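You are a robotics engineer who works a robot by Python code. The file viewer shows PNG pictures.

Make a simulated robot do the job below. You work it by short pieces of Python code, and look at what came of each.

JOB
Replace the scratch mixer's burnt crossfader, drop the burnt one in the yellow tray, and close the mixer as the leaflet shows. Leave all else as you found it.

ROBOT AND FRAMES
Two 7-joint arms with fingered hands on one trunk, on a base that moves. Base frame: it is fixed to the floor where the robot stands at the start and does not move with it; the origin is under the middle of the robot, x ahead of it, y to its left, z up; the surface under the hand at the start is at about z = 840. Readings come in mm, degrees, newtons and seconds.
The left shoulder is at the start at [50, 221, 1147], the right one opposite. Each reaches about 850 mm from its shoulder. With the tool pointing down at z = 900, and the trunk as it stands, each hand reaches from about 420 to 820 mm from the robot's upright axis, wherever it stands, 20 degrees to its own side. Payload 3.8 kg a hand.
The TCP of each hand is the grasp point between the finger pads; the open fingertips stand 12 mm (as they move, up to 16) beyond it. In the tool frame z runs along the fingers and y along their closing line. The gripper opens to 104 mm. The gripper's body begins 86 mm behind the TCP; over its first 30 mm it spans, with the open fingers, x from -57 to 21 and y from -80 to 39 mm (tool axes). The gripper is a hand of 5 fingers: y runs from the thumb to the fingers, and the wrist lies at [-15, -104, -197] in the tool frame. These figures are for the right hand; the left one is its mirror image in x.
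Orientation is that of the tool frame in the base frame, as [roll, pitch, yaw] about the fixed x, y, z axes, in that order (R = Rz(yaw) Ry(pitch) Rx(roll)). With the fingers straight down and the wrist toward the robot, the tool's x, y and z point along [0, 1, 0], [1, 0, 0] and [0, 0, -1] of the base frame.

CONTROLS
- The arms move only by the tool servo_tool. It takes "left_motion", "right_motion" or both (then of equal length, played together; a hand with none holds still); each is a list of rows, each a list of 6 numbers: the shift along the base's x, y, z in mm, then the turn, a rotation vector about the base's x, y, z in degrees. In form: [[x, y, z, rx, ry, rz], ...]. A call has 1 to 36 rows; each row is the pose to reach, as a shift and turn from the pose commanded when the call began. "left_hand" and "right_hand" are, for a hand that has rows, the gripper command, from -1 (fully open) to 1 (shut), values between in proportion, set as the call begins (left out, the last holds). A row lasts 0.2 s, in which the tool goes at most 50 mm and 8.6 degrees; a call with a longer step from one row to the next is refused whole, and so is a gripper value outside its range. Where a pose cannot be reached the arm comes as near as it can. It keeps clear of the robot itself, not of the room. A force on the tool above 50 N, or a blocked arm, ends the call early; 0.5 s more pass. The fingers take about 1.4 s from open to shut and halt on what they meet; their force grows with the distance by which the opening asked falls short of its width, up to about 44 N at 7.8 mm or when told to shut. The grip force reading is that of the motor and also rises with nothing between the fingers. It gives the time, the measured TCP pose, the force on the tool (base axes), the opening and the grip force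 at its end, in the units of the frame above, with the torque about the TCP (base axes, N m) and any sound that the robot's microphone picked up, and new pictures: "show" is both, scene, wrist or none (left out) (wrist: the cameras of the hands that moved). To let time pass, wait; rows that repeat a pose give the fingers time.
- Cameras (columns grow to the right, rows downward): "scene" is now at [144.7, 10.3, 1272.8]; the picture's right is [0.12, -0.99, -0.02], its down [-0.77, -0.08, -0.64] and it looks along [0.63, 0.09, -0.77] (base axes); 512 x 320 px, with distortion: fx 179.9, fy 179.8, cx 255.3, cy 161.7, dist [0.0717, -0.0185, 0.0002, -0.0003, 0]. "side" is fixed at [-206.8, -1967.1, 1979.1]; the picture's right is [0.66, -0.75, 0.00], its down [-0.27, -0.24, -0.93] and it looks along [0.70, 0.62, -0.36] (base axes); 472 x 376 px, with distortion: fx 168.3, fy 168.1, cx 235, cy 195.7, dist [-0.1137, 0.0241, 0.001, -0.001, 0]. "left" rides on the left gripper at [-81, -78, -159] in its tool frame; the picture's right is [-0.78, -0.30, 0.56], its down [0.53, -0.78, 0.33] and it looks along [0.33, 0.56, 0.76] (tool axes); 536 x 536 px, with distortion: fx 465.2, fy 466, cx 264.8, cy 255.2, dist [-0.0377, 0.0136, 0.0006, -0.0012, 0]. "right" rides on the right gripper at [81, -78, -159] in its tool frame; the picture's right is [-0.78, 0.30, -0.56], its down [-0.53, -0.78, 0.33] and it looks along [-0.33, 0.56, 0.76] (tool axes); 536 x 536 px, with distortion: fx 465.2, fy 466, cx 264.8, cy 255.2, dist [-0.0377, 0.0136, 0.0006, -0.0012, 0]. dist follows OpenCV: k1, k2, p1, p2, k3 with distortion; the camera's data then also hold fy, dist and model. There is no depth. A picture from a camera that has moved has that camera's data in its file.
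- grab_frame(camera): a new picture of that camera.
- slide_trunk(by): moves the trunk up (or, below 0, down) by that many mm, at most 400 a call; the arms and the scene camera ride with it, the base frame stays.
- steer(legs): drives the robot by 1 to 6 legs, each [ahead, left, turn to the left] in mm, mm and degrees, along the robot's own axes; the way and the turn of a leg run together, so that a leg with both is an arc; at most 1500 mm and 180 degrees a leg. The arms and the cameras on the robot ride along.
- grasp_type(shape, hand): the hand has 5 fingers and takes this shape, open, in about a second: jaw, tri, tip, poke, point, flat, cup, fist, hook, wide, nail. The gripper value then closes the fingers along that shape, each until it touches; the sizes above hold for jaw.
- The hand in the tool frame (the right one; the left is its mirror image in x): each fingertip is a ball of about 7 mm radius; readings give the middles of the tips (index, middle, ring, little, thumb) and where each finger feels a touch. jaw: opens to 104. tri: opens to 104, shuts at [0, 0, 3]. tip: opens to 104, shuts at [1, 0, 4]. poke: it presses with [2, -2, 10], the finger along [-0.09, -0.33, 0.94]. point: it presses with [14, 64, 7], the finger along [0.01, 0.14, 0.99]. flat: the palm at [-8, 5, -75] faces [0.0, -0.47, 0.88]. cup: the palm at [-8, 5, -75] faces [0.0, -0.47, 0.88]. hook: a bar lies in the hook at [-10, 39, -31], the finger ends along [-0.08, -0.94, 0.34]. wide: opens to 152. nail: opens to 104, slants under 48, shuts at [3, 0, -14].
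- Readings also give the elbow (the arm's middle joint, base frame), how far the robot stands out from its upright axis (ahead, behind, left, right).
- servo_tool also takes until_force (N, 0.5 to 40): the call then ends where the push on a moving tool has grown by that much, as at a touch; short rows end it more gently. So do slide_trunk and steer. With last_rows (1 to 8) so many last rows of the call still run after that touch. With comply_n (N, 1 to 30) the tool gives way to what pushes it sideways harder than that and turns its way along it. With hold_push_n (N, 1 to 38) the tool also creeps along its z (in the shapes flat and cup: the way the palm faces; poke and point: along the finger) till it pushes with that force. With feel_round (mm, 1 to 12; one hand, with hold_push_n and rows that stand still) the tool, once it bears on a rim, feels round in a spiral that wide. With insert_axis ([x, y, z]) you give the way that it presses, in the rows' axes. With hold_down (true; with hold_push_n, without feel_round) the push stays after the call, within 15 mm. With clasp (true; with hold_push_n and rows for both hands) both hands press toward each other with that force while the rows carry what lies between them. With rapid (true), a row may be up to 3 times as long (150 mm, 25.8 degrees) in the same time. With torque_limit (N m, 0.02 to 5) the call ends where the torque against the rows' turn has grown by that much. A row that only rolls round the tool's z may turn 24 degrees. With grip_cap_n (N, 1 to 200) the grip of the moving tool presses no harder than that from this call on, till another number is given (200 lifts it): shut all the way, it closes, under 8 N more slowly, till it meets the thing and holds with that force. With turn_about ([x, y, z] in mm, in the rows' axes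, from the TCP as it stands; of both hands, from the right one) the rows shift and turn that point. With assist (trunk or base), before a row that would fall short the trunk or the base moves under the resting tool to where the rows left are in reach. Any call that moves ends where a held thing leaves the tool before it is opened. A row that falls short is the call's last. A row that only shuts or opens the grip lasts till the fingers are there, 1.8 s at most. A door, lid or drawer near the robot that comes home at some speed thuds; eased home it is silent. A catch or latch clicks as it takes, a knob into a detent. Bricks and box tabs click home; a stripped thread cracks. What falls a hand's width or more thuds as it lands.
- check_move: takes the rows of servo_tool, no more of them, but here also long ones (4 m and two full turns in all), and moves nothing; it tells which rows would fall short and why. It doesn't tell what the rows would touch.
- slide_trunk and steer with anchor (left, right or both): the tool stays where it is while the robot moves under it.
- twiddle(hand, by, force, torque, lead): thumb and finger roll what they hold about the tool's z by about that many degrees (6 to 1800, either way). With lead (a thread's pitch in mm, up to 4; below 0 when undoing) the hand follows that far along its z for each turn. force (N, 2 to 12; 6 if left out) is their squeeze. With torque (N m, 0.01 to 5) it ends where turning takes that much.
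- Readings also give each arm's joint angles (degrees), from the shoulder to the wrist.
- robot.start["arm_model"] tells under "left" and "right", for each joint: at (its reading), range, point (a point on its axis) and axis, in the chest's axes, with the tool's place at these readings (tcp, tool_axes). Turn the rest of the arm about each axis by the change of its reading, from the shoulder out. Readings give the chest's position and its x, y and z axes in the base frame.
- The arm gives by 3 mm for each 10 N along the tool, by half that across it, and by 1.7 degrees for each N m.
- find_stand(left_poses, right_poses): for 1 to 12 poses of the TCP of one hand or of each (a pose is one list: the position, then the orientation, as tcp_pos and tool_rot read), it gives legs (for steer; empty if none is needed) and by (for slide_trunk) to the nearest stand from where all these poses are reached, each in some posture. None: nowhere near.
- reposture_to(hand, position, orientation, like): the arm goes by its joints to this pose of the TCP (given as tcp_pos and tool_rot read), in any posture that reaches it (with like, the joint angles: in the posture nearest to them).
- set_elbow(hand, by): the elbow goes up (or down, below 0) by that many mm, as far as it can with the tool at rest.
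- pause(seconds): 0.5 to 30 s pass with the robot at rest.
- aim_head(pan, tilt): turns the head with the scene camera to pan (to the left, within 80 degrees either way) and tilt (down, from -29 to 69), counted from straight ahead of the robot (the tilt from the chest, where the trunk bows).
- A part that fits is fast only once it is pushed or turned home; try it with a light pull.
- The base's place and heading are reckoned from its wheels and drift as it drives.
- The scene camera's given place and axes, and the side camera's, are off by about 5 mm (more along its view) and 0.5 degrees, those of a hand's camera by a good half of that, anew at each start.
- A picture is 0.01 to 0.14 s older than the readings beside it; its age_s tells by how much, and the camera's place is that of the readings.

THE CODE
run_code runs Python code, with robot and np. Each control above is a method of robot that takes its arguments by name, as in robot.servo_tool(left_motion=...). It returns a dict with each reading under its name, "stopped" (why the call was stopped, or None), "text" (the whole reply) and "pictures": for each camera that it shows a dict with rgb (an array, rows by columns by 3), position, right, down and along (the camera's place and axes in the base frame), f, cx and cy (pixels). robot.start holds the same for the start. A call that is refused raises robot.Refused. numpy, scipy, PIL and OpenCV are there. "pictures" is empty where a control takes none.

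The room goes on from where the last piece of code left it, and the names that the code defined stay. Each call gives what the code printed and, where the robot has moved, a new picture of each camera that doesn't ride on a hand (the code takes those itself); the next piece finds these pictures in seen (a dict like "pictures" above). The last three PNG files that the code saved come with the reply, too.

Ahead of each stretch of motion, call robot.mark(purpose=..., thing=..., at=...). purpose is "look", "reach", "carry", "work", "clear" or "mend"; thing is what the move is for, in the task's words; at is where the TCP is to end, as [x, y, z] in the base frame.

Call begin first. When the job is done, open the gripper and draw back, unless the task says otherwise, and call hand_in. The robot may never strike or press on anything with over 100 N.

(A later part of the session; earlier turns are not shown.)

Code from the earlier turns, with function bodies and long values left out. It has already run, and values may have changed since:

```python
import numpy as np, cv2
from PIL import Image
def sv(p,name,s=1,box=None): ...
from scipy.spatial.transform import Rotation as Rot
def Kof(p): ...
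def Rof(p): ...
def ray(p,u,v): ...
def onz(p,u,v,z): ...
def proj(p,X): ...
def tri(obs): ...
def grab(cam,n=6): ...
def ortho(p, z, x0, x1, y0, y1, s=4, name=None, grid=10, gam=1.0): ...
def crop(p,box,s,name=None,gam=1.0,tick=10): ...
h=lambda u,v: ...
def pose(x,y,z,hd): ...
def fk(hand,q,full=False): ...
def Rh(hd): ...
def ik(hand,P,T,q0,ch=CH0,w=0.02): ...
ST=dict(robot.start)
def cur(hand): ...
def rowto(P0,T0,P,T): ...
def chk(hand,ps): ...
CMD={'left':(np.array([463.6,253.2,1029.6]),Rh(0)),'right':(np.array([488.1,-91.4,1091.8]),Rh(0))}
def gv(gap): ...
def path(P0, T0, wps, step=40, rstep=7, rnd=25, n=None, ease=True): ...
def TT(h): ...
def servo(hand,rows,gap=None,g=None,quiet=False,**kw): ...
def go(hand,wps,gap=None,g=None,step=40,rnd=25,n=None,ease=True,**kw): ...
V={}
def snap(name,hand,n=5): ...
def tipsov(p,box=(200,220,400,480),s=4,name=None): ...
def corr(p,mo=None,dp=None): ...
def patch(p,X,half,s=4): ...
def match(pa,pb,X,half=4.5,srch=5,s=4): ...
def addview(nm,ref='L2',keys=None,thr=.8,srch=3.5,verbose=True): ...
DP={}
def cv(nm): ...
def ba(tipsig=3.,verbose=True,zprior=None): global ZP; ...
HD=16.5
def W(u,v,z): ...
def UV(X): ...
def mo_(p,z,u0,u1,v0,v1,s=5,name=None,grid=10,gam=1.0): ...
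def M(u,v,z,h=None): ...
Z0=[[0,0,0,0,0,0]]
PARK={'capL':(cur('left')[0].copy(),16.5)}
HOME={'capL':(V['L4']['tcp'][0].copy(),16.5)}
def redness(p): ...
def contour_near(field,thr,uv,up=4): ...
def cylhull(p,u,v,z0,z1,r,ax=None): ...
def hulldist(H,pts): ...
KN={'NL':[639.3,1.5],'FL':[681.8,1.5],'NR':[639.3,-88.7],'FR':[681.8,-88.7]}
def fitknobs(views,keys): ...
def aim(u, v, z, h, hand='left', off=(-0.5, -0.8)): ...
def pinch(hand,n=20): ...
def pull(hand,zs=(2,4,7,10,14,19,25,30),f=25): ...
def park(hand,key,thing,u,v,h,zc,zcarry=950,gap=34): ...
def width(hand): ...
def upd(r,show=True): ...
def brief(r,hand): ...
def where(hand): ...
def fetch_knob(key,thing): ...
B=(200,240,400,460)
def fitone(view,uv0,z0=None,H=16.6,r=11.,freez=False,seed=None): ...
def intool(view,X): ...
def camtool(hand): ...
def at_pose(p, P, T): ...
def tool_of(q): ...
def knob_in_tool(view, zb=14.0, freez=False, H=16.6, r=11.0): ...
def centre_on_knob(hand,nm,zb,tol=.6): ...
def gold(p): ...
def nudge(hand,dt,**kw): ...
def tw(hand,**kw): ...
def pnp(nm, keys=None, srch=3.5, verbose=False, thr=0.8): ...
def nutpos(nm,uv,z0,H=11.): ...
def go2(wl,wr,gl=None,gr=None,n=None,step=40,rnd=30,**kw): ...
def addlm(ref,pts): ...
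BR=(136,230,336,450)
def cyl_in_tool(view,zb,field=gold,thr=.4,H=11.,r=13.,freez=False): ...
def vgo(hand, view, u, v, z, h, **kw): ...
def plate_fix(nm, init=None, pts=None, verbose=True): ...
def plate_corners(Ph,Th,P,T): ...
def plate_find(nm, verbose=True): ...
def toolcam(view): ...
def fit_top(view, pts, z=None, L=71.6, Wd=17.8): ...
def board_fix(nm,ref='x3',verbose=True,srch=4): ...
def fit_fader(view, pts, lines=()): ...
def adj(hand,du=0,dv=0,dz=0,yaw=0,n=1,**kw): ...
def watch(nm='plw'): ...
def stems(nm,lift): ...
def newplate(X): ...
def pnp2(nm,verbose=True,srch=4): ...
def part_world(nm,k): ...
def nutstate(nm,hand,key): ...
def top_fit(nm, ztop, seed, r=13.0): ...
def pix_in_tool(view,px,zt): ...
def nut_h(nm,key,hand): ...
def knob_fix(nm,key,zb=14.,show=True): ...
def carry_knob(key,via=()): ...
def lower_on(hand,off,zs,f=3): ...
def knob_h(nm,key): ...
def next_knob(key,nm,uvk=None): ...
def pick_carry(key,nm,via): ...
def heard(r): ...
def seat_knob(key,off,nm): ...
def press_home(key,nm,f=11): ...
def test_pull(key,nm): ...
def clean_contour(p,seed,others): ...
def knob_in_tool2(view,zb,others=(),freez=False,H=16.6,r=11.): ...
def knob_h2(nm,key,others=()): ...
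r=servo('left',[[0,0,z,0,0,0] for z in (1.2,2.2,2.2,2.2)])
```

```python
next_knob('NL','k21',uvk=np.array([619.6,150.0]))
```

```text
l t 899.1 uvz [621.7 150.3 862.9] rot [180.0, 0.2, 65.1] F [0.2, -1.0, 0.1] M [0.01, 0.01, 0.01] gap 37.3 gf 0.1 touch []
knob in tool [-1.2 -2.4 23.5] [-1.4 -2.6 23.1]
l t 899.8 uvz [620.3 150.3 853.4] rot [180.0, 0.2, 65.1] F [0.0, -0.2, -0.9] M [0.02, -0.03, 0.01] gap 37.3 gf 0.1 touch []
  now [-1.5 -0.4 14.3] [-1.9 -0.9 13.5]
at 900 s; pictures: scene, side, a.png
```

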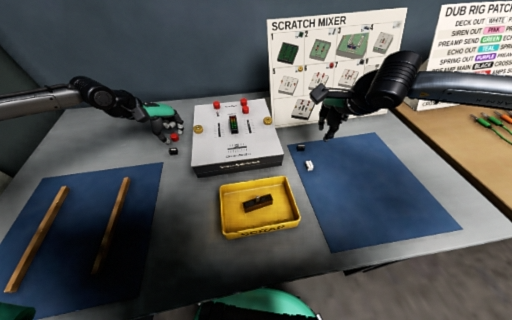

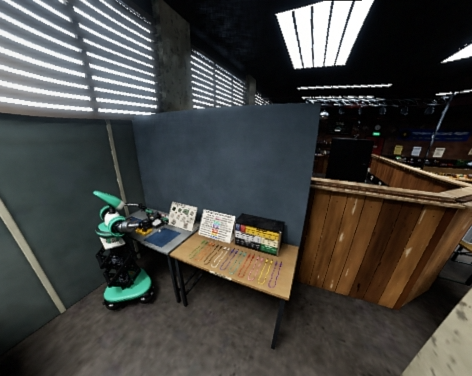

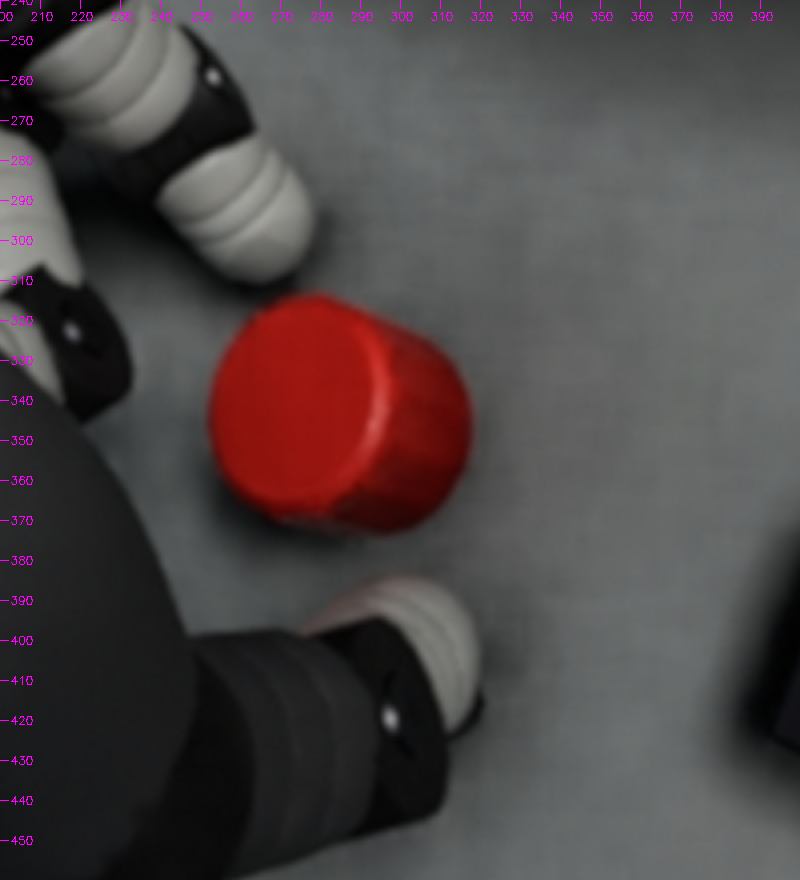

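```python
def knob_fix(nm,key,zb=13.8,show=True):
    snap(nm,'left',4);P,T=pnp2(nm);oth={'NL':['FL'],'NR':['FR']}.get(key,[])
    kf=knob_in_tool2(nm,zb,oth,True);k=knob_in_tool2(nm,zb,oth)
    w=part_world(nm,k);print('  in tool',k.round(1),kf.round(1),'knob',w.round(2),part_world(nm,kf).round(2),'off',(KN[key]-w[:2]).round(2))
    if show: crop(V[nm],B,4,'a.png')
    return w
w=pick_carry('NL','k22',[M(624,112,948,-25)])
```

```text
l t 901.5 uvz [620.4 150.3 853.4] rot [180.0, 0.2, 65.1] F [-0.12, 0.07, -0.04] M [-0.02, -0.02, -0.01] gap 16.7 gf 15.5 touch [[-4.4, 9.3, 3.6], [1.7, -12.9, 2.0]]
held [-2.3 -2.4 13.8] 23.078344827998393
HOLD?
at 902 s; pictures: scene, side, a.png
```

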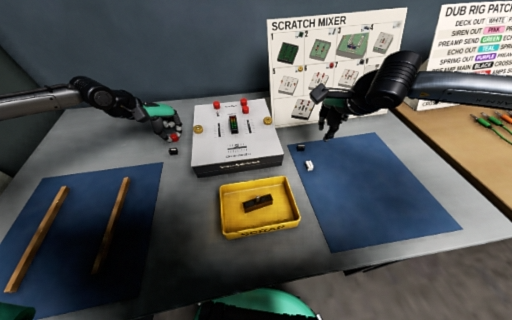

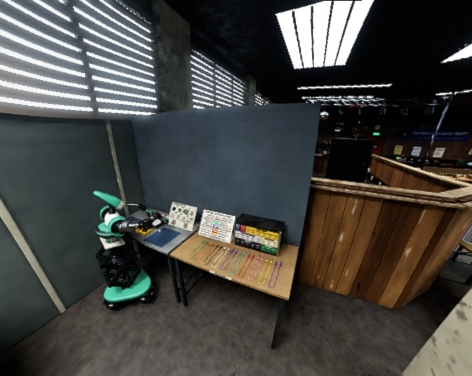

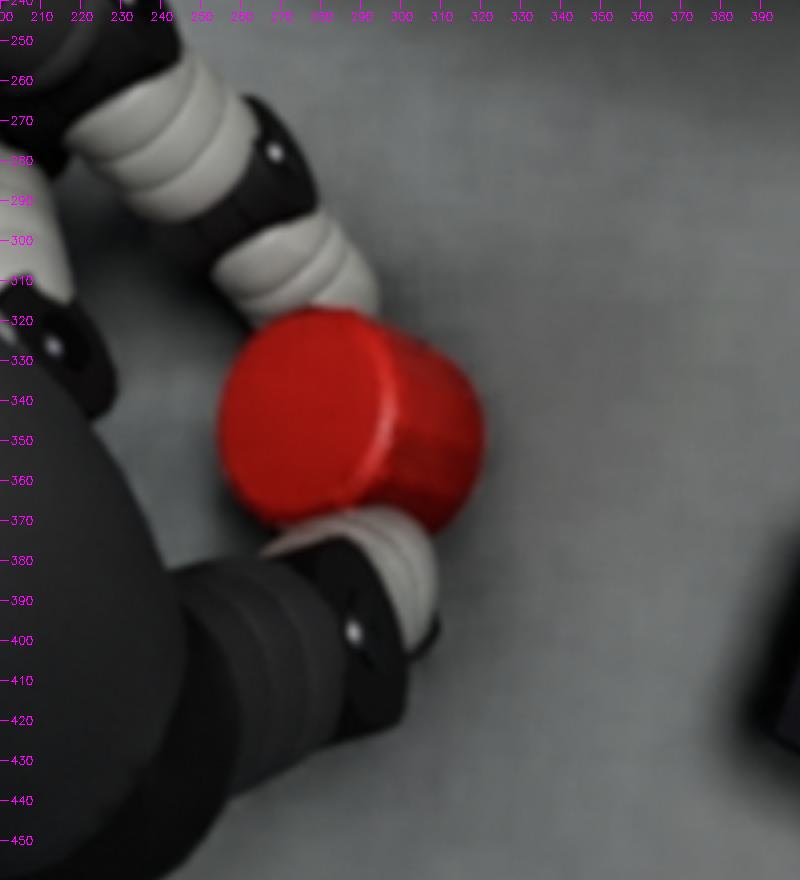

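```python
robot.mark(purpose='carry',thing='red knob',at=list(W(640,1,934)))
r=servo('left',[[0,0,z,0,0,0] for z in (2,6,11)])
snap('k23','left',3);print(knob_in_tool('k23',13.6).round(1),knob_in_tool('k23',13.6,freez=True).round(1),ST['left_fingertips']);crop(V['k23'],B,4,'a.png')
```

```text
l t 902.6 uvz [620.1 152.3 864.4] rot [180.0, 0.2, 65.1] F [-1.1, 0.1, -0.6] M [-0.02, -0.02, -0.02] gap 16.7 gf 16.0 touch [[-1.6, 8.2, 4.6], [-1.9, -13.2, 2.2]]
[-3.8 -2.8 13.6] [-4.6 -3.8 11.6] [[-1.5, 12.2, 3.3], [9.0, -2.9, -57.2], [24.6, -3.9, -66.2], [37.8, -6.4, -69.8], [-2.5, -18.5, 2.8]]
at 903 s; pictures: scene, side, a.png
```

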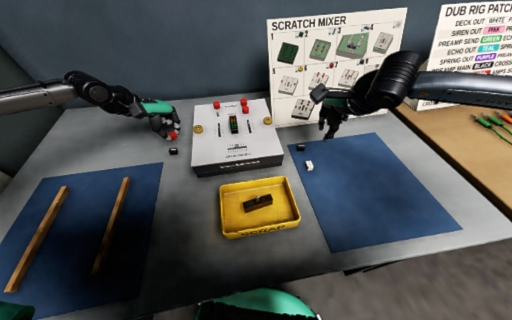

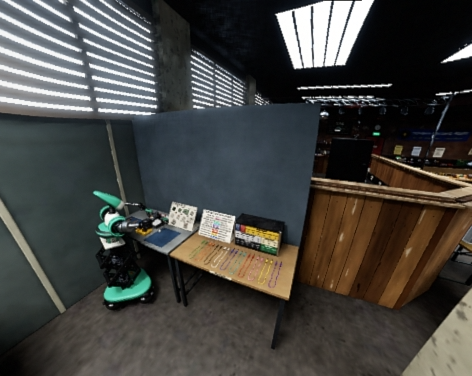

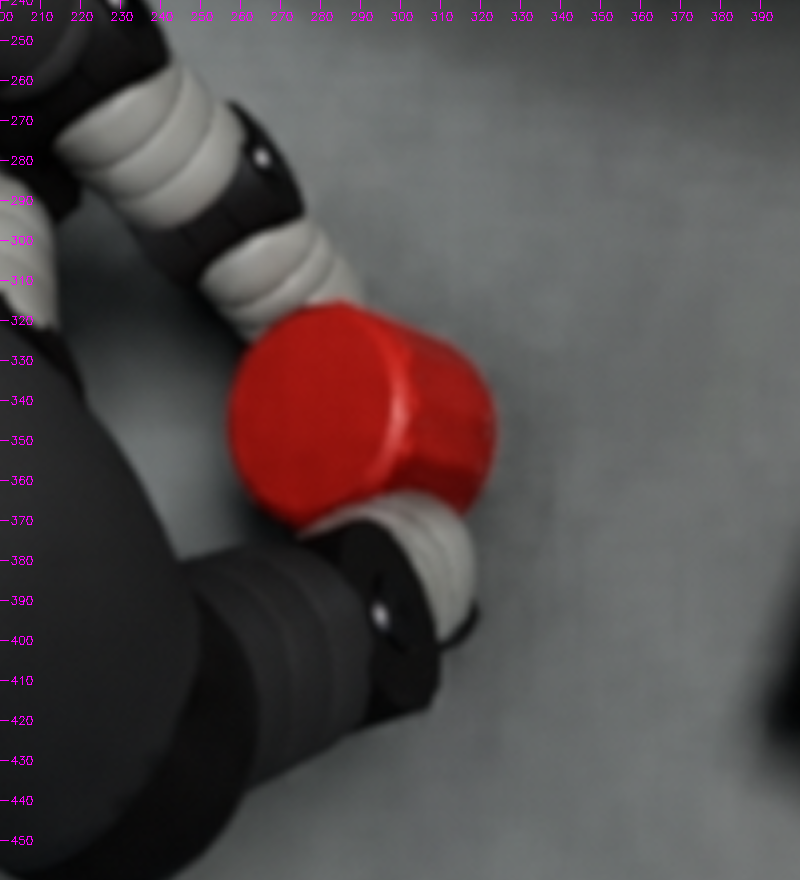

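```python
r=servo('left',[[0,0,z,0,0,0] for z in (2,5,8,10)],g=1,grip_cap_n=10)
snap('k24','left',3);print(knob_in_tool('k24',13.6).round(1),knob_in_tool('k24',13.6,freez=True).round(1),ST['left_fingertips'])
Image.fromarray(np.hstack([crop(V[n],B,4) for n in('k23','k24')])).save('a.png')
```

```text
l t 903.8 uvz [620.1 151.8 874.8] rot [180.0, 0.2, 65.1] F [-0.5, 0.4, -0.6] M [-0.01, 0.0, -0.02] gap 16.7 gf 10.4 touch [[-1.3, 8.7, 3.6], [-2.8, -12.3, 2.3]]
[-2.9 -2.3 13.6] [-3.7 -3.2 11.6] [[-0.2, 12.4, 4.3], [9.0, -2.9, -57.2], [24.6, -3.9, -66.2], [37.8, -6.4, -69.8], [-2.5, -18.5, 2.8]]
at 904 s; pictures: scene, side, a.png
```

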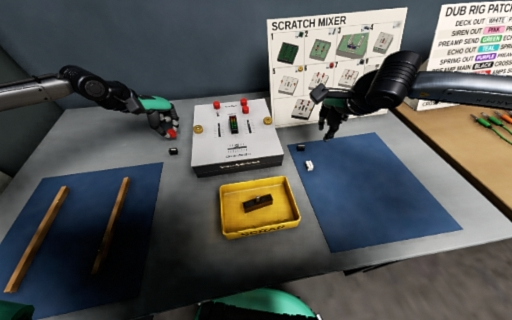

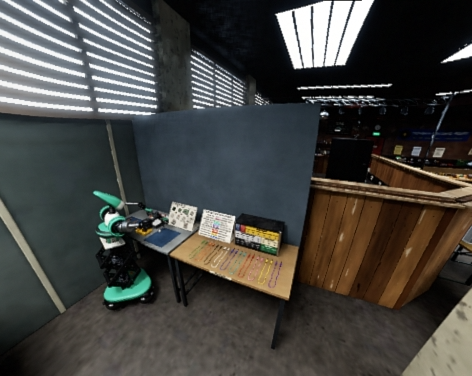

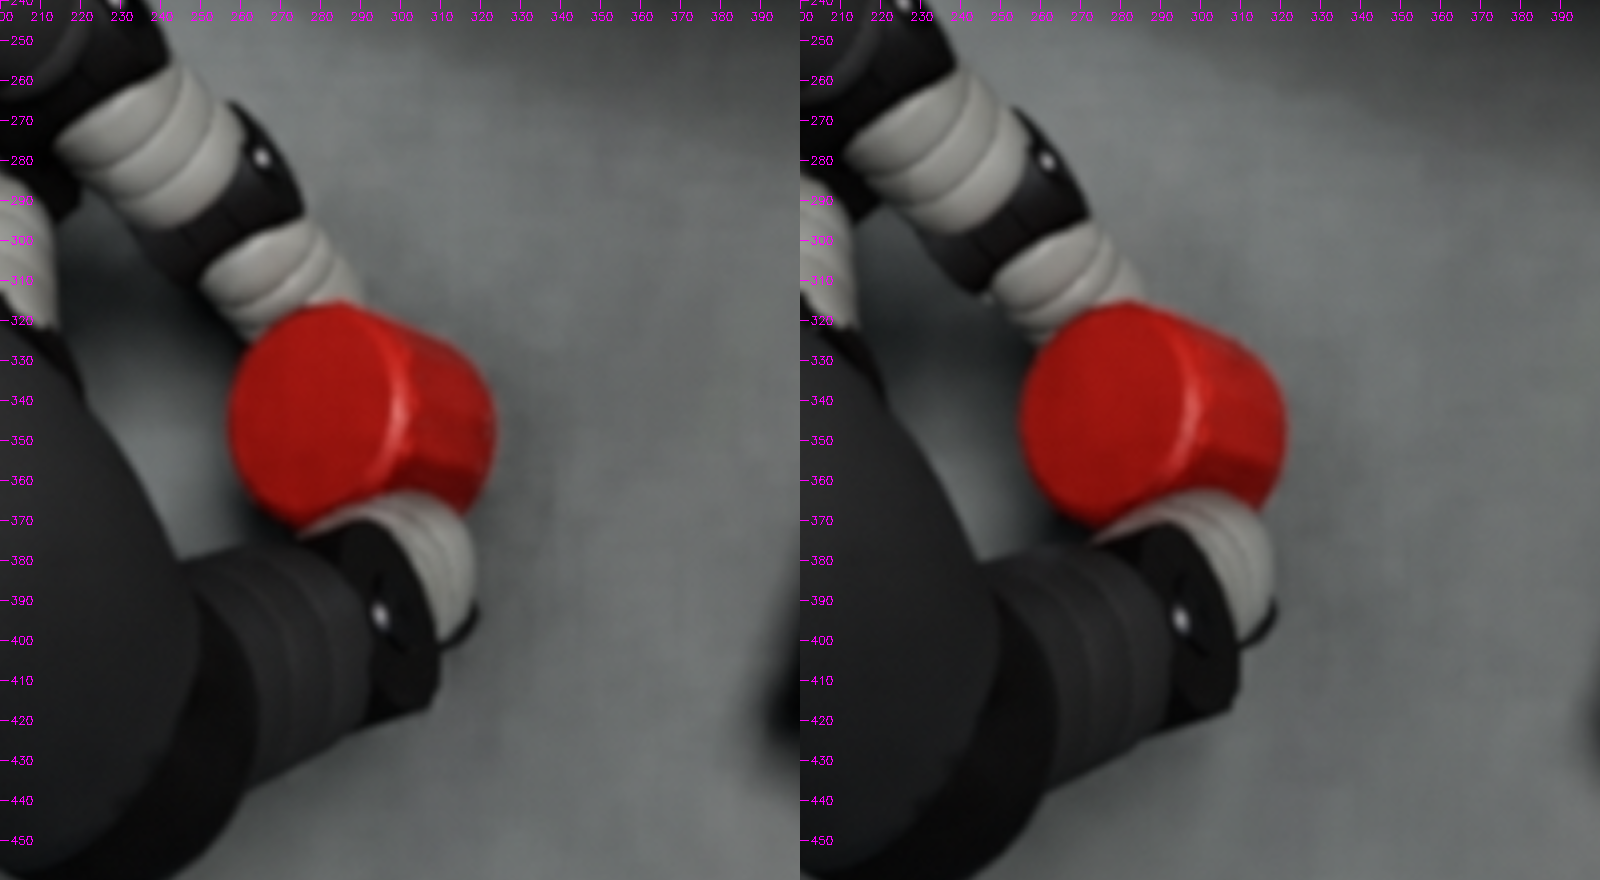

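```python
u0,v0,_=UV(CMD['left'][0]);a=aim(*KN['NL'],934,-25,off=(-3.0,-2.5))
robot.mark(purpose='carry',thing='red knob',at=list(a[:3]))
go('left',[M(u0,v0,932,-25),M(624,112,948,-25),(a[0],a[1],948,-25),a],step=24,rnd=22)
w=knob_fix('k25','NL',13.3)
```

```text
l t 906.8 uvz [642.4   0.9 934.6] rot [180.0, 0.2, 65.1] F [-0.8, -0.1, 1.0] M [0.02, -0.05, -0.03] gap 17.3 gf 10.2 touch [[-0.4, 9.0, 3.6], [-0.5, -13.0, 1.4]]
k25 17 marks med 0.06 tcp [642.64   0.75 935.04] [179.91   0.06  65.25]
  in tool [-1.5 -2.9 13.3] [-1.4 -2.8 13.5] knob [639.48   1.51 921.74] [639.61   1.52 921.53] off [-2.05 -0.54]
at 907 s; pictures: scene, side, a.png
```

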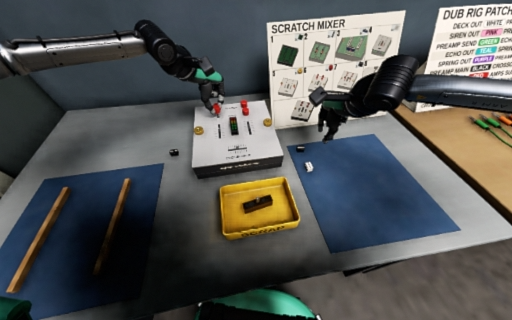

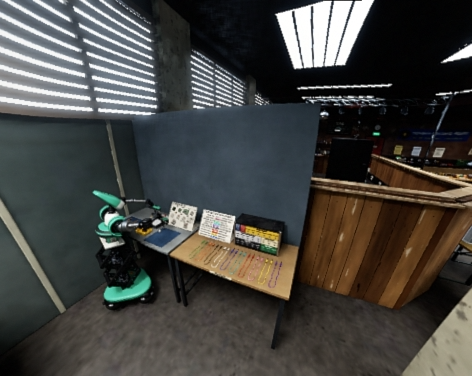

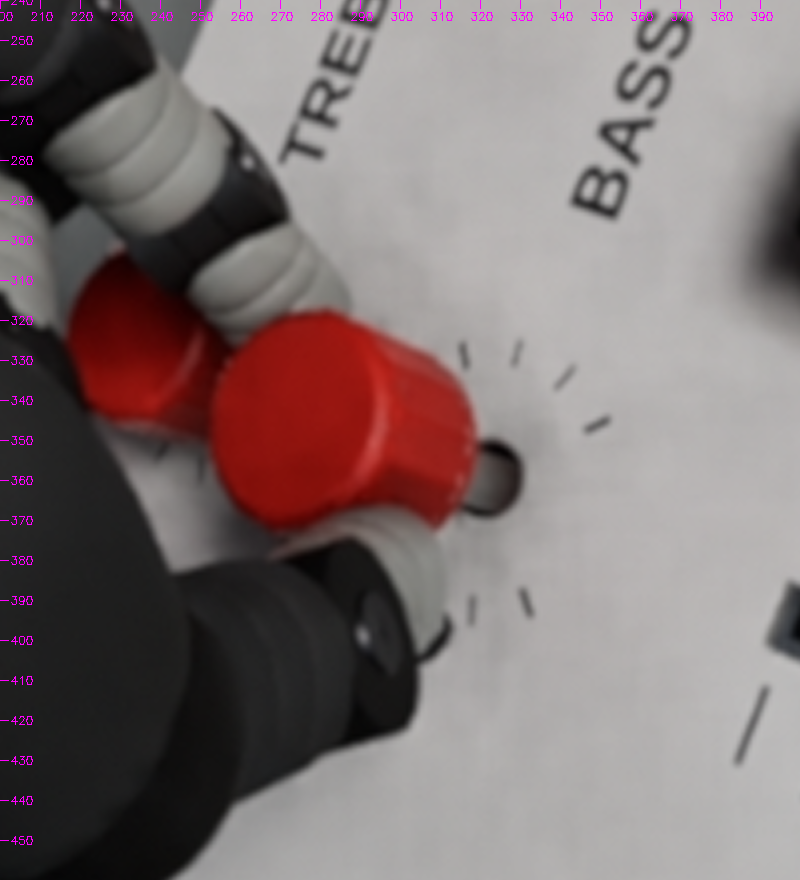

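```python
robot.mark(purpose='carry',thing='red knob',at=list(W(640.4,.5,917)))
r=lower_on('left',(-2.2,-0.2),(1.5,3.5,5,6,7,8,9.5,11,13,15,16.5,18,19,20,21),3.5)
snap('k26','left',3);P,T=pnp2('k26');print('height',knob_h2('k26','NL',['FL']),heard(r));crop(V['k26'],B,4,'a.png')
```

```text
l t 910.3 uvz [640.4  -1.  917.6] rot [179.9, 0.2, 65.1] F [-0.4, -0.5, 0.8] M [-0.03, -0.04, -0.01] gap 17.0 gf 10.4 touch [[-0.6, 8.6, 3.7], [0.0, -12.6, 2.0]]
   > heard: snap
   > stopped in row 15 (left hand): the force on the tool changed by as much as was asked; the commanded pose now lies on the row's line, as far along as the tool got
k26 14 marks med 0.07 tcp [640.4    0.9  916.83] [179.85   0.14  65.25]
height 0.98 ['heard: snap']
at 910 s; pictures: scene, side, a.png
```

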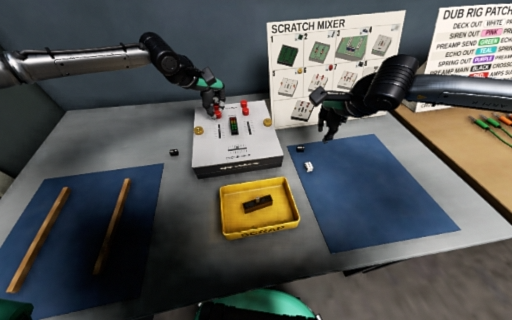

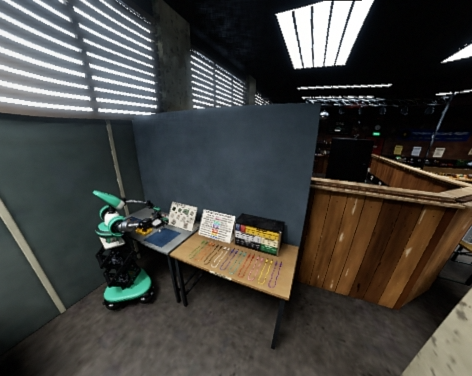

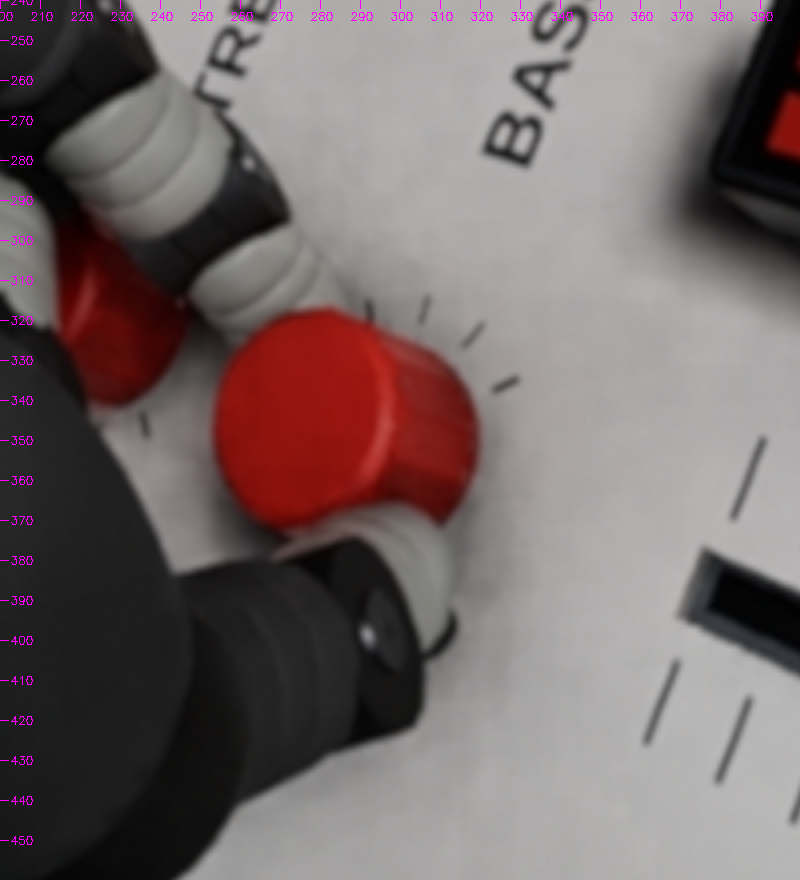

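```python
robot.mark(purpose='work',thing='red knob',at=list(cur('left')[0]+[0,0,1]))
r=servo('left',[[0,0,z,0,0,0] for z in (1.2,2.4,2.4,2.4)])
snap('k27','left',3);pnp2('k27');print('height',knob_h2('k27','NL',['FL']),'was',knob_h2('on_NL','NL',['FL']),heard(r))
Image.fromarray(np.vstack([np.hstack([crop(V[n],B,2.5,gam=.7) for n in ns]) for ns in (['L3','L4','L5'],['L6','L7','L8'])])).save('a.png')
for n in ['L3','L4','L5','L6','L7','L8','L9']: print(n,n in DP,UV(tool_of(cv(n))[0]).round(1),Rot.from_matrix(tool_of(cv(n))[1]).as_euler('xyz',degrees=True).round(1),V[n].get('tips',np.zeros((5,3)))[[0,4]].tolist())
Image.fromarray(np.vstack([np.hstack([crop(V[pre+k],BR,2.2,gam=.7) for pre in ('pre_','on_','off_','park_')]) for k in ('capR','capW')])).save('b.png')
for k in('capR','capW'):
  for pre in ('pre_','on_','off_','park_'):
    n=pre+k;print(n,n in DP,UV(tool_of(cv(n))[0]).round(1),Rot.from_matrix(tool_of(cv(n))[1]).as_euler('xyz',degrees=True).round(1),V[n]['tips'][[0,4]].tolist())
print(PARK,HOME)
```

```text
l t 911.2 uvz [640.5  -1.  918. ] rot [180.0, 0.2, 65.1] F [-0.52, -1.5, -2.86] M [-0.04, -0.06, -0.03] gap 17.0 gf 10.2 touch [[-1.4, 9.4, 4.0], [0.0, -13.3, 1.8]]
k27 13 marks med 0.06 tcp [640.51   0.97 917.32] [179.88   0.15  65.26]
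height 0.97 was 0.84 []
L3 True [570.6   2.7 915.3] [-179.9    0.2  106.3] [[-0.2, 21.8, 3.4], [0.4, -23.5, 3.0]]
L4 True [570.6   2.6 915.6] [-180.     0.2  106.3] [[-2.0, 10.1, 3.7], [0.5, -12.7, 2.0]]
L5 True [570.3   2.5 946.3] [180.    0.2 106.4] [[-1.3, 10.1, 4.5], [-0.4, -13.7, 3.8]]
L6 False [561.2 150.7 866.6] [-179.9    0.2  106.5] [[-1.3, 10.1, 4.5], [-0.4, -13.7, 3.8]]
L7 False [560.5 150.7 852.3] [180.    0.3 106.2] [[-1.5, 8.7, 3.8], [-0.2, -14.1, 3.0]]
L8 False [559.4 150.6 852.2] [179.9   0.3 106.4] [[-0.6, 22.8, 4.3], [-0.8, -24.3, 3.5]]
L9 True [639.4   2.4 939.6] [-180.    -0.3   65.2] [[-0.5, 23.8, 4.1], [-0.6, -25.0, 2.4]]
pre_capR True [570.9 -91.4 918. ] [180.   -0.2 106.8] [[-0.2, 23.5, 3.9], [0.0, -25.4, 2.9]]
on_capR True [571.4 -89.5 918.3] [179.8  -0.1 106.8] [[1.0, 10.0, 3.5], [-0.2, -12.8, 2.8]]
off_capR True [570.6 -89.  949.3] [179.9  -0.2 106.8] [[2.8, 9.2, 5.4], [2.8, -12.9, 3.2]]
park_capR False [ 500.5 -240.9  854.8] [179.8  -0.2 106.7] [[1.1, 27.1, 5.1], [0.7, -26.8, 2.8]]
pre_capW True [485.8 -45.8 918.6] [-180.     0.1  106.7] [[1.1, 27.1, 5.1], [0.7, -26.8, 2.8]]
on_capW True [487.3 -46.  919.3] [-180.     0.   106.7] [[0.6, 13.1, 3.5], [-0.3, -18.3, 2.7]]
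off_capW True [487.4 -45.5 949.4] [179.9   0.1 106.8] [[0.6, 13.1, 3.5], [-0.3, -18.3, 2.7]]
park_capW False [ 430.2 -240.4  855.9] [-179.9    0.1  106.7] [[0.0, 27.7, 3.7], [0.6, -28.7, 3.0]]
{'capL': (array([494.2, 302.4, 852.5]), 16.5), 'NL': (array([552.1, 321.7, 853.6]), -25), 'FL': (array([609.6, 335.5, 852.5]), -25), 'NR': (array([541.76524979, 395.55886302, 854.        ]), -25), 'FR': (array([606.9, 404.1, 854. ]), -25), 'nutL': (array([436.2, 281.6, 852.9]), 0), 'capR': (array([549.1, -87.9, 857.3]), 16.7), 'capW': (array([ 482.9, -108.4,  857.1]), 16.7), 'nutR': (array([ 561. , -152.7,  854.5]), 0)} {'capL': (array([546.9, 164.7, 916. ]), 16.5), 'NL': (array([612.5, 183.5, 917.7]), -25), 'FL': (array([650.6, 193.4, 917.3]), -25), 'NR': (array([637. ,  96.7, 916.8]), -25), 'FR': (array([677.2, 108. , 917.4]), -25), 'capR': (array([573.4,  76.5, 917.2]), 16.7), 'capW': (array([480.6,  93. , 920.6]), 16.7), 'plate': (array([561.1249484 , 121.29664492, 916.53616242]), array([[ 0.95782249,  0.28736052,  0.        ],
       [ 0.28736052, -0.95782249, -0.        ],
       [ 0.        ,  0.        , -1.        ]])), 'xf': (array([479.97446841,  95.03362392, 893.5       ]), array([[-0.28736052,  0.95782249,  0.        ],
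       [ 0.95782249,  0.28736052,  0.        ],
       [ 0.        ,  0.        , -1.        ]]))}
at 911 s; pictures: scene, side, a.png, b.png
```

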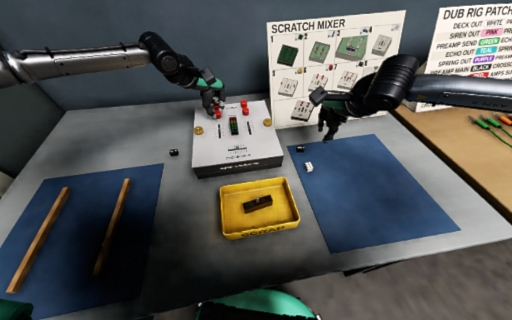

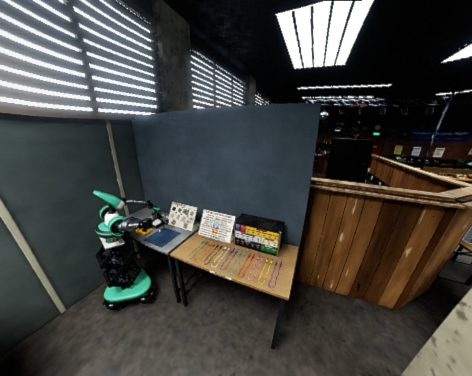

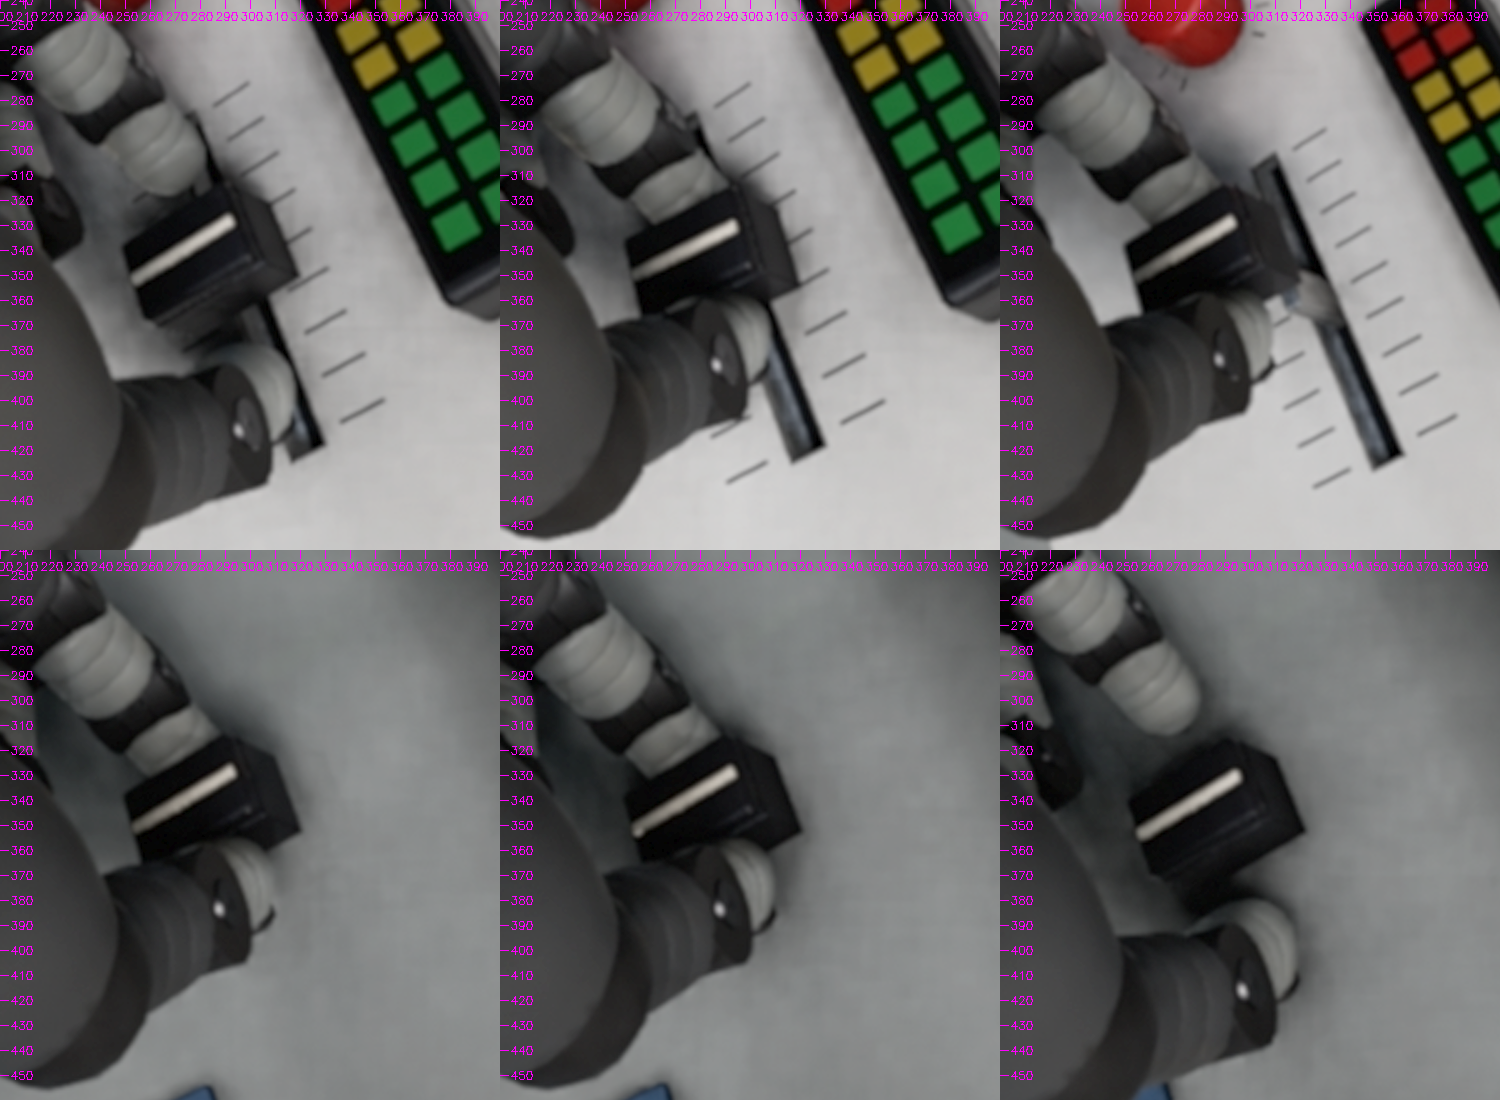

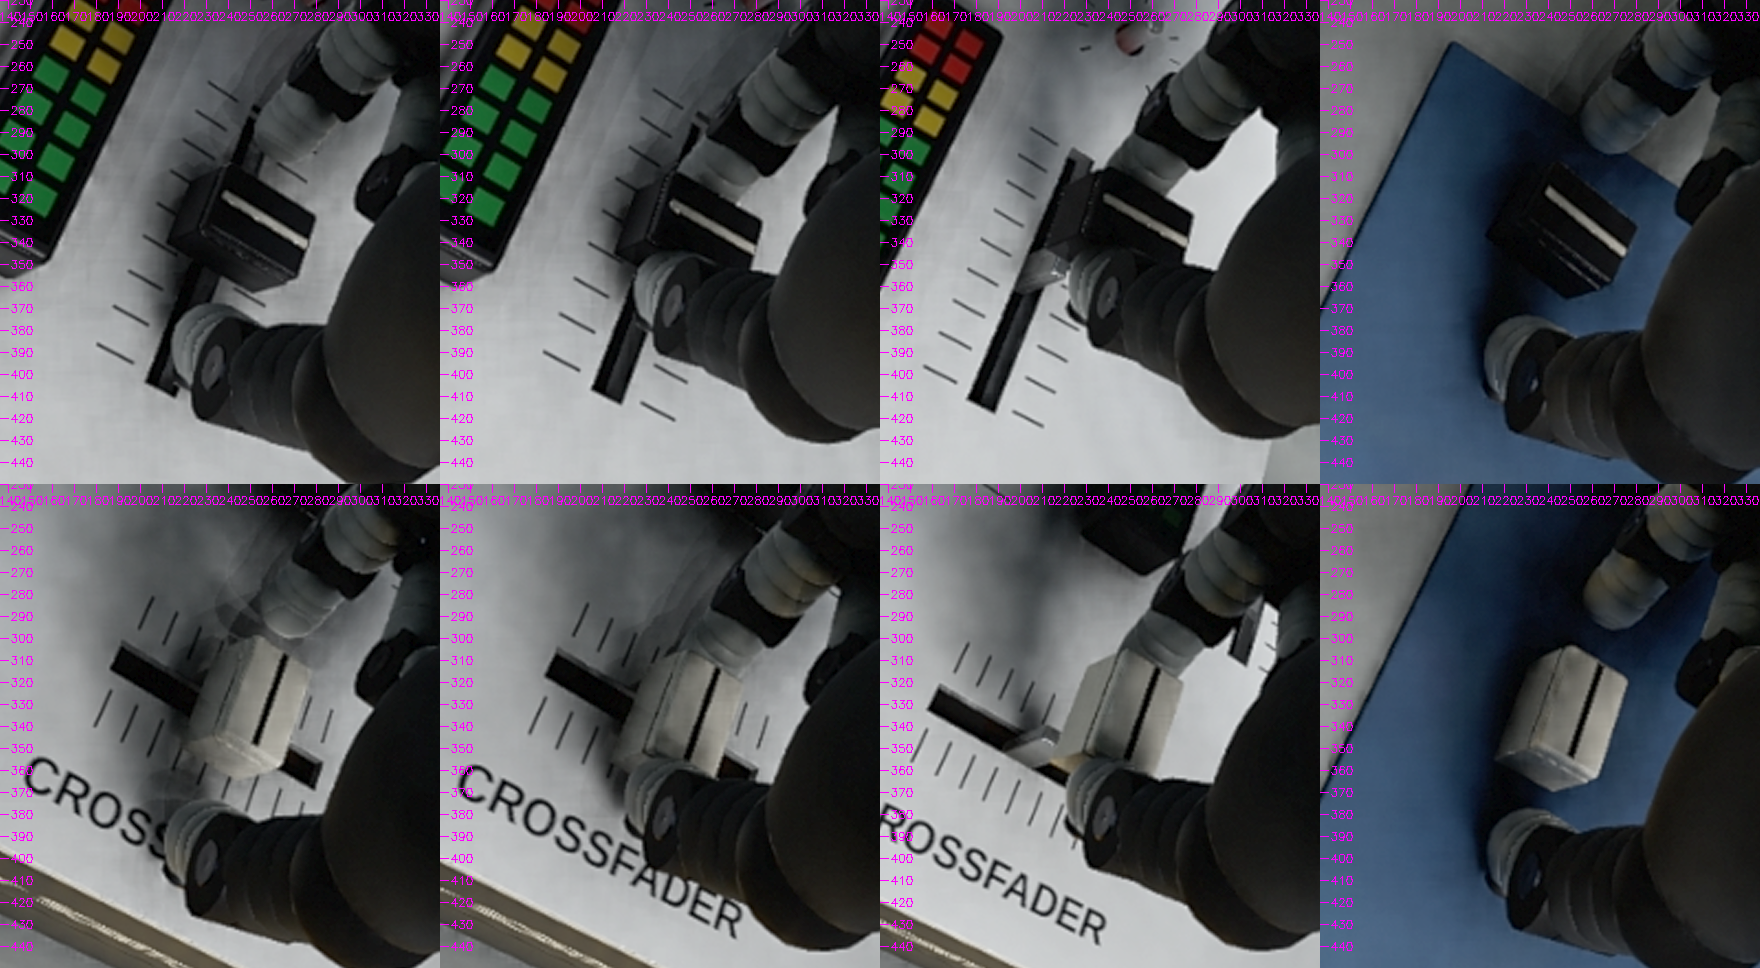

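```python
from scipy import ndimage as ndi
def stripe(p,seed,dark=False,R=30):
    I=p['rgb'].astype(np.float32).mean(2);x0,y0=int(seed[0])-R,int(seed[1])-R
    S=I[y0:y0+2*R,x0:x0+2*R];S=cv2.resize(S,None,fx=4,fy=4,interpolation=cv2.INTER_CUBIC)
    k=cv2.getStructuringElement(cv2.MORPH_ELLIPSE,(37,37))
    F=cv2.morphologyEx(S,cv2.MORPH_BLACKHAT if dark else cv2.MORPH_TOPHAT,k)
    c=4*R;win=F[c-24:c+24,c-24:c+24];j=np.unravel_index(win.argmax(),win.shape);j=(j[0]+c-24,j[1]+c-24)
    lab,n=ndi.label(F>.45*win.max());m=lab==lab[j];ys,xs=np.nonzero(m)
    q=np.c_[(xs+.5)/4-.5+x0,(ys+.5)/4-.5+y0];mu=q.mean(0);d=np.linalg.svd(q-mu,full_matrices=False)[2][0];t=(q-mu)@d
    return mu+d*np.percentile(t,.7),mu+d*np.percentile(t,99.3)
def stripe_w(p,seed,z,dark=False):
    a,b=stripe(p,seed,dark);A,Bq=UV(onz(p,*a,z)),UV(onz(p,*b,z));d=Bq-A
    ang=np.degrees(np.arctan2(d[1],d[0]));ang=(ang+90)%180-90 if dark else ang%180-90
    return ((A+Bq)/2)[:2].round(2),round(ang,1),round(np.linalg.norm(d),2),((a+b)/2).round(1)
for n,sd,dk in [('L3',(273,340),0),('L4',(274,340),0),('pre_capR',(256,330),0),('on_capR',(260,332),0),('pre_capW',(258,328),1),('on_capW',(259,332),1)]:
    print(n,[stripe_w(cv(n),sd,z,dk)[:3] for z in (919,920,921)])
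print('L8',[stripe_w(cv('L8'),(275,342),z) for z in (855,856,857)])
print('park_capR',[stripe_w(cv('park_capR'),(256,330),z) for z in (857,858,859)])
print('park_capW',[stripe_w(cv('park_capW'),(256,333),z,1) for z in (857,858,859)])
```

```text
L3 [(array([569.73,   0.77]), np.float64(0.4), np.float64(19.25)), (array([569.24,   0.27]), np.float64(0.4), np.float64(19.12)), (array([568.76,  -0.23]), np.float64(0.4), np.float64(19.0))]
L4 [(array([569.52,  -0.91]), np.float64(-5.1), np.float64(16.48)), (array([569.04,  -1.4 ]), np.float64(-5.1), np.float64(16.37)), (array([568.55,  -1.89]), np.float64(-5.1), np.float64(16.26))]
pre_capR [(array([570.14, -90.27]), np.float64(0.4), np.float64(19.38)), (array([569.62, -89.78]), np.float64(0.4), np.float64(19.26)), (array([569.1 , -89.29]), np.float64(0.4), np.float64(19.14))]
on_capR [(array([570.4 , -90.31]), np.float64(2.3), np.float64(19.85)), (array([569.88, -89.8 ]), np.float64(2.3), np.float64(19.73)), (array([569.36, -89.3 ]), np.float64(2.3), np.float64(19.6))]
pre_capW [(array([486.78, -45.35]), np.float64(0.4), np.float64(19.57)), (array([486.26, -44.85]), np.float64(0.4), np.float64(19.45)), (array([485.73, -44.35]), np.float64(0.4), np.float64(19.33))]
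on_capW [(array([486.12, -45.26]), np.float64(0.5), np.float64(18.22)), (array([485.61, -44.76]), np.float64(0.5), np.float64(18.11)), (array([485.09, -44.27]), np.float64(0.5), np.float64(17.99))]
L8 [(array([557.7 , 148.53]), np.float64(0.2), np.float64(19.61), array([276. , 341.5])), (array([557.22, 148.03]), np.float64(0.2), np.float64(19.48), array([276. , 341.5])), (array([556.74, 147.53]), np.float64(0.2), np.float64(19.36), array([276. , 341.5]))]
park_capR [(array([ 498.86, -239.32]), np.float64(-7.7), np.float64(19.72), array([256.8, 330.7])), (array([ 498.34, -238.83]), np.float64(-7.7), np.float64(19.6), array([256.8, 330.7])), (array([ 497.82, -238.33]), np.float64(-7.7), np.float64(19.48), array([256.8, 330.7]))]
park_capW [(array([ 428.32, -239.48]), np.float64(1.1), np.float64(19.53), array([256.5, 333.2])), (array([ 427.81, -238.98]), np.float64(1.1), np.float64(19.41), array([256.5, 333.2])), (array([ 427.3 , -238.48]), np.float64(1.1), np.float64(19.29), array([256.5, 333.2]))]
at 911 s; pictures: none, as the robot has not moved
```

```python
def cap_in_tool(view,zt,dark=False,L=19.2):
    # stripe middle and yaw in the tool frame; zt = tool z of the cap's top
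    hand=V[view]['hand'];p=at_pose(V[view],np.zeros(3),Rh(HD))
    best=None
    seed0=proj(p,W(0,0,-zt))[0]
    a,b=stripe(p,seed0,dark);A,Bq=UV(onz(p,*a,-zt))[:2],UV(onz(p,*b,-zt))[:2]
    if dark:
        if A[0]>Bq[0]:A,Bq=Bq,A
        d=Bq-A;n=np.linalg.norm(d);mid=(A+Bq)/2 if n>18.6 else Bq-d/n*L/2;ang=np.degrees(np.arctan2(d[1],d[0]))
    else:
        if A[1]>Bq[1]:A,Bq=Bq,A
        d=Bq-A;n=np.linalg.norm(d);mid=(A+Bq)/2 if n>18.6 else (A+d/n*L/2 if hand=='left' else Bq-d/n*L/2);ang=np.degrees(np.arctan2(-d[0],d[1]))
    return np.array([mid[1],mid[0],zt]).round(2),round(ang,1),round(n,1)
print(cap_in_tool('L3',915.3-920.2),cap_in_tool('L4',915.6-920.2),cap_in_tool('L8',852.2-856.4))
u0,v0,z0=UV(CMD['left'][0])
robot.mark(purpose='clear',thing='red knob',at=list(W(u0,v0,940)))
servo('left',Z0,gap=32,quiet=True)
a=aim(557.3,148.0,864,16.7,off=(-1.2,-1.0))
robot.mark(purpose='reach',thing='black fader cap',at=[a[0],a[1],853.5])
r=go('left',[M(u0,v0,944,-25),M(572,120,944,8),(a[0],a[1],900,16.7),a],step=32,rnd=22)
snap('c0','left',4);print(cap_in_tool('c0',cur('left')[0][2]-856.4));crop(V['c0'],B,4,'a.png',gam=.7)
```

```text
(array([-2.48, -1.42, -4.9 ]), np.float64(0.5), np.float64(19.3)) (array([-2.78, -1.56, -4.6 ]), np.float64(-5.0), np.float64(17.4)) (array([-2.78, -2.37, -4.2 ]), np.float64(0.2), np.float64(19.7))
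l t 915.4 uvz [558.2 149.9 862. ] rot [180.0, -0.1, 106.3] F [1.0, -0.2, -0.8] M [0.04, 0.0, -0.01] gap 32.7 gf 0.0 touch []
(array([-4.19, -1.8 ,  5.6 ]), np.float64(0.3), np.float64(19.4))
at 915 s; pictures: scene, side, a.png
```

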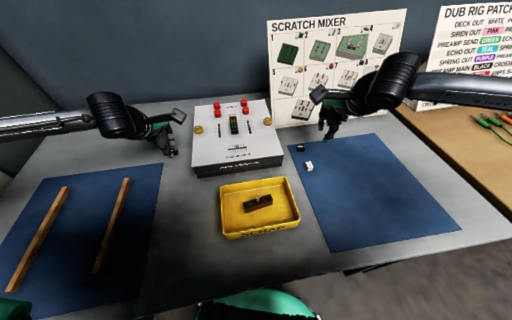

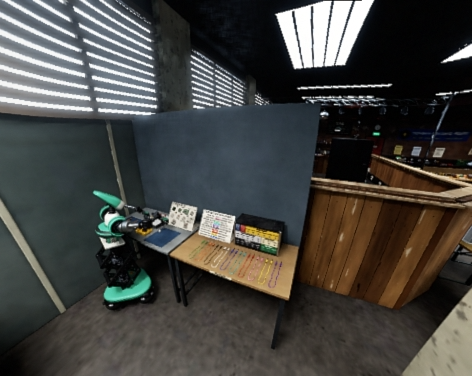

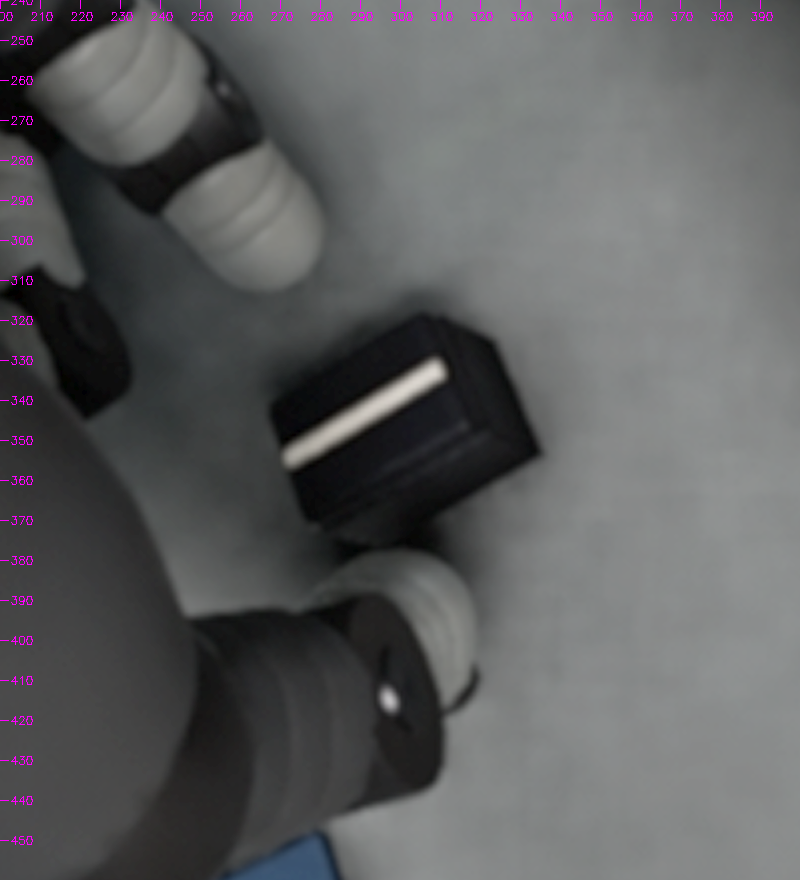

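```python
s=CMD['left'][1]@np.array([-2.3,-0.4,0])
r=servo('left',[[s[0],s[1],-5,0,0,0],[s[0],s[1],-9.3,0,0,0]])
snap('c1','left',3);zt=cur('left')[0][2]-856.4;k=cap_in_tool('c1',zt);print(k)
if abs(k[0][0]+1.5)<2 and abs(k[0][1]+1)<2.5:
    pinch('left',14);snap('c2','left',3);print(cap_in_tool('c2',zt),width('left'))
    Image.fromarray(np.hstack([crop(V[n],B,4,gam=.7) for n in('c1','c2')])).save('a.png')
```

```text
l t 916.4 uvz [557.7 148.8 853.2] rot [179.8, 0.0, 106.7] F [-1.4, -0.3, 0.2] M [-0.03, -0.02, 0.03] gap 32.7 gf 0.1 touch []
(array([-1.67, -0.37, -3.2 ]), np.float64(-0.0), np.float64(19.6))
l t 918.5 uvz [558.1 148.8 853.6] rot [179.8, 0.0, 106.7] F [0.07, -0.11, 0.13] M [-0.02, 0.01, 0.02] gap 11.0 gf 13.9 touch [[-0.6, 7.1, 3.5], [0.1, -6.2, 3.1]]
(array([-1.96, -0.61, -3.2 ]), np.float64(-1.4), np.float64(17.7)) 13.324413683160698
at 919 s; pictures: scene, side, a.png
```

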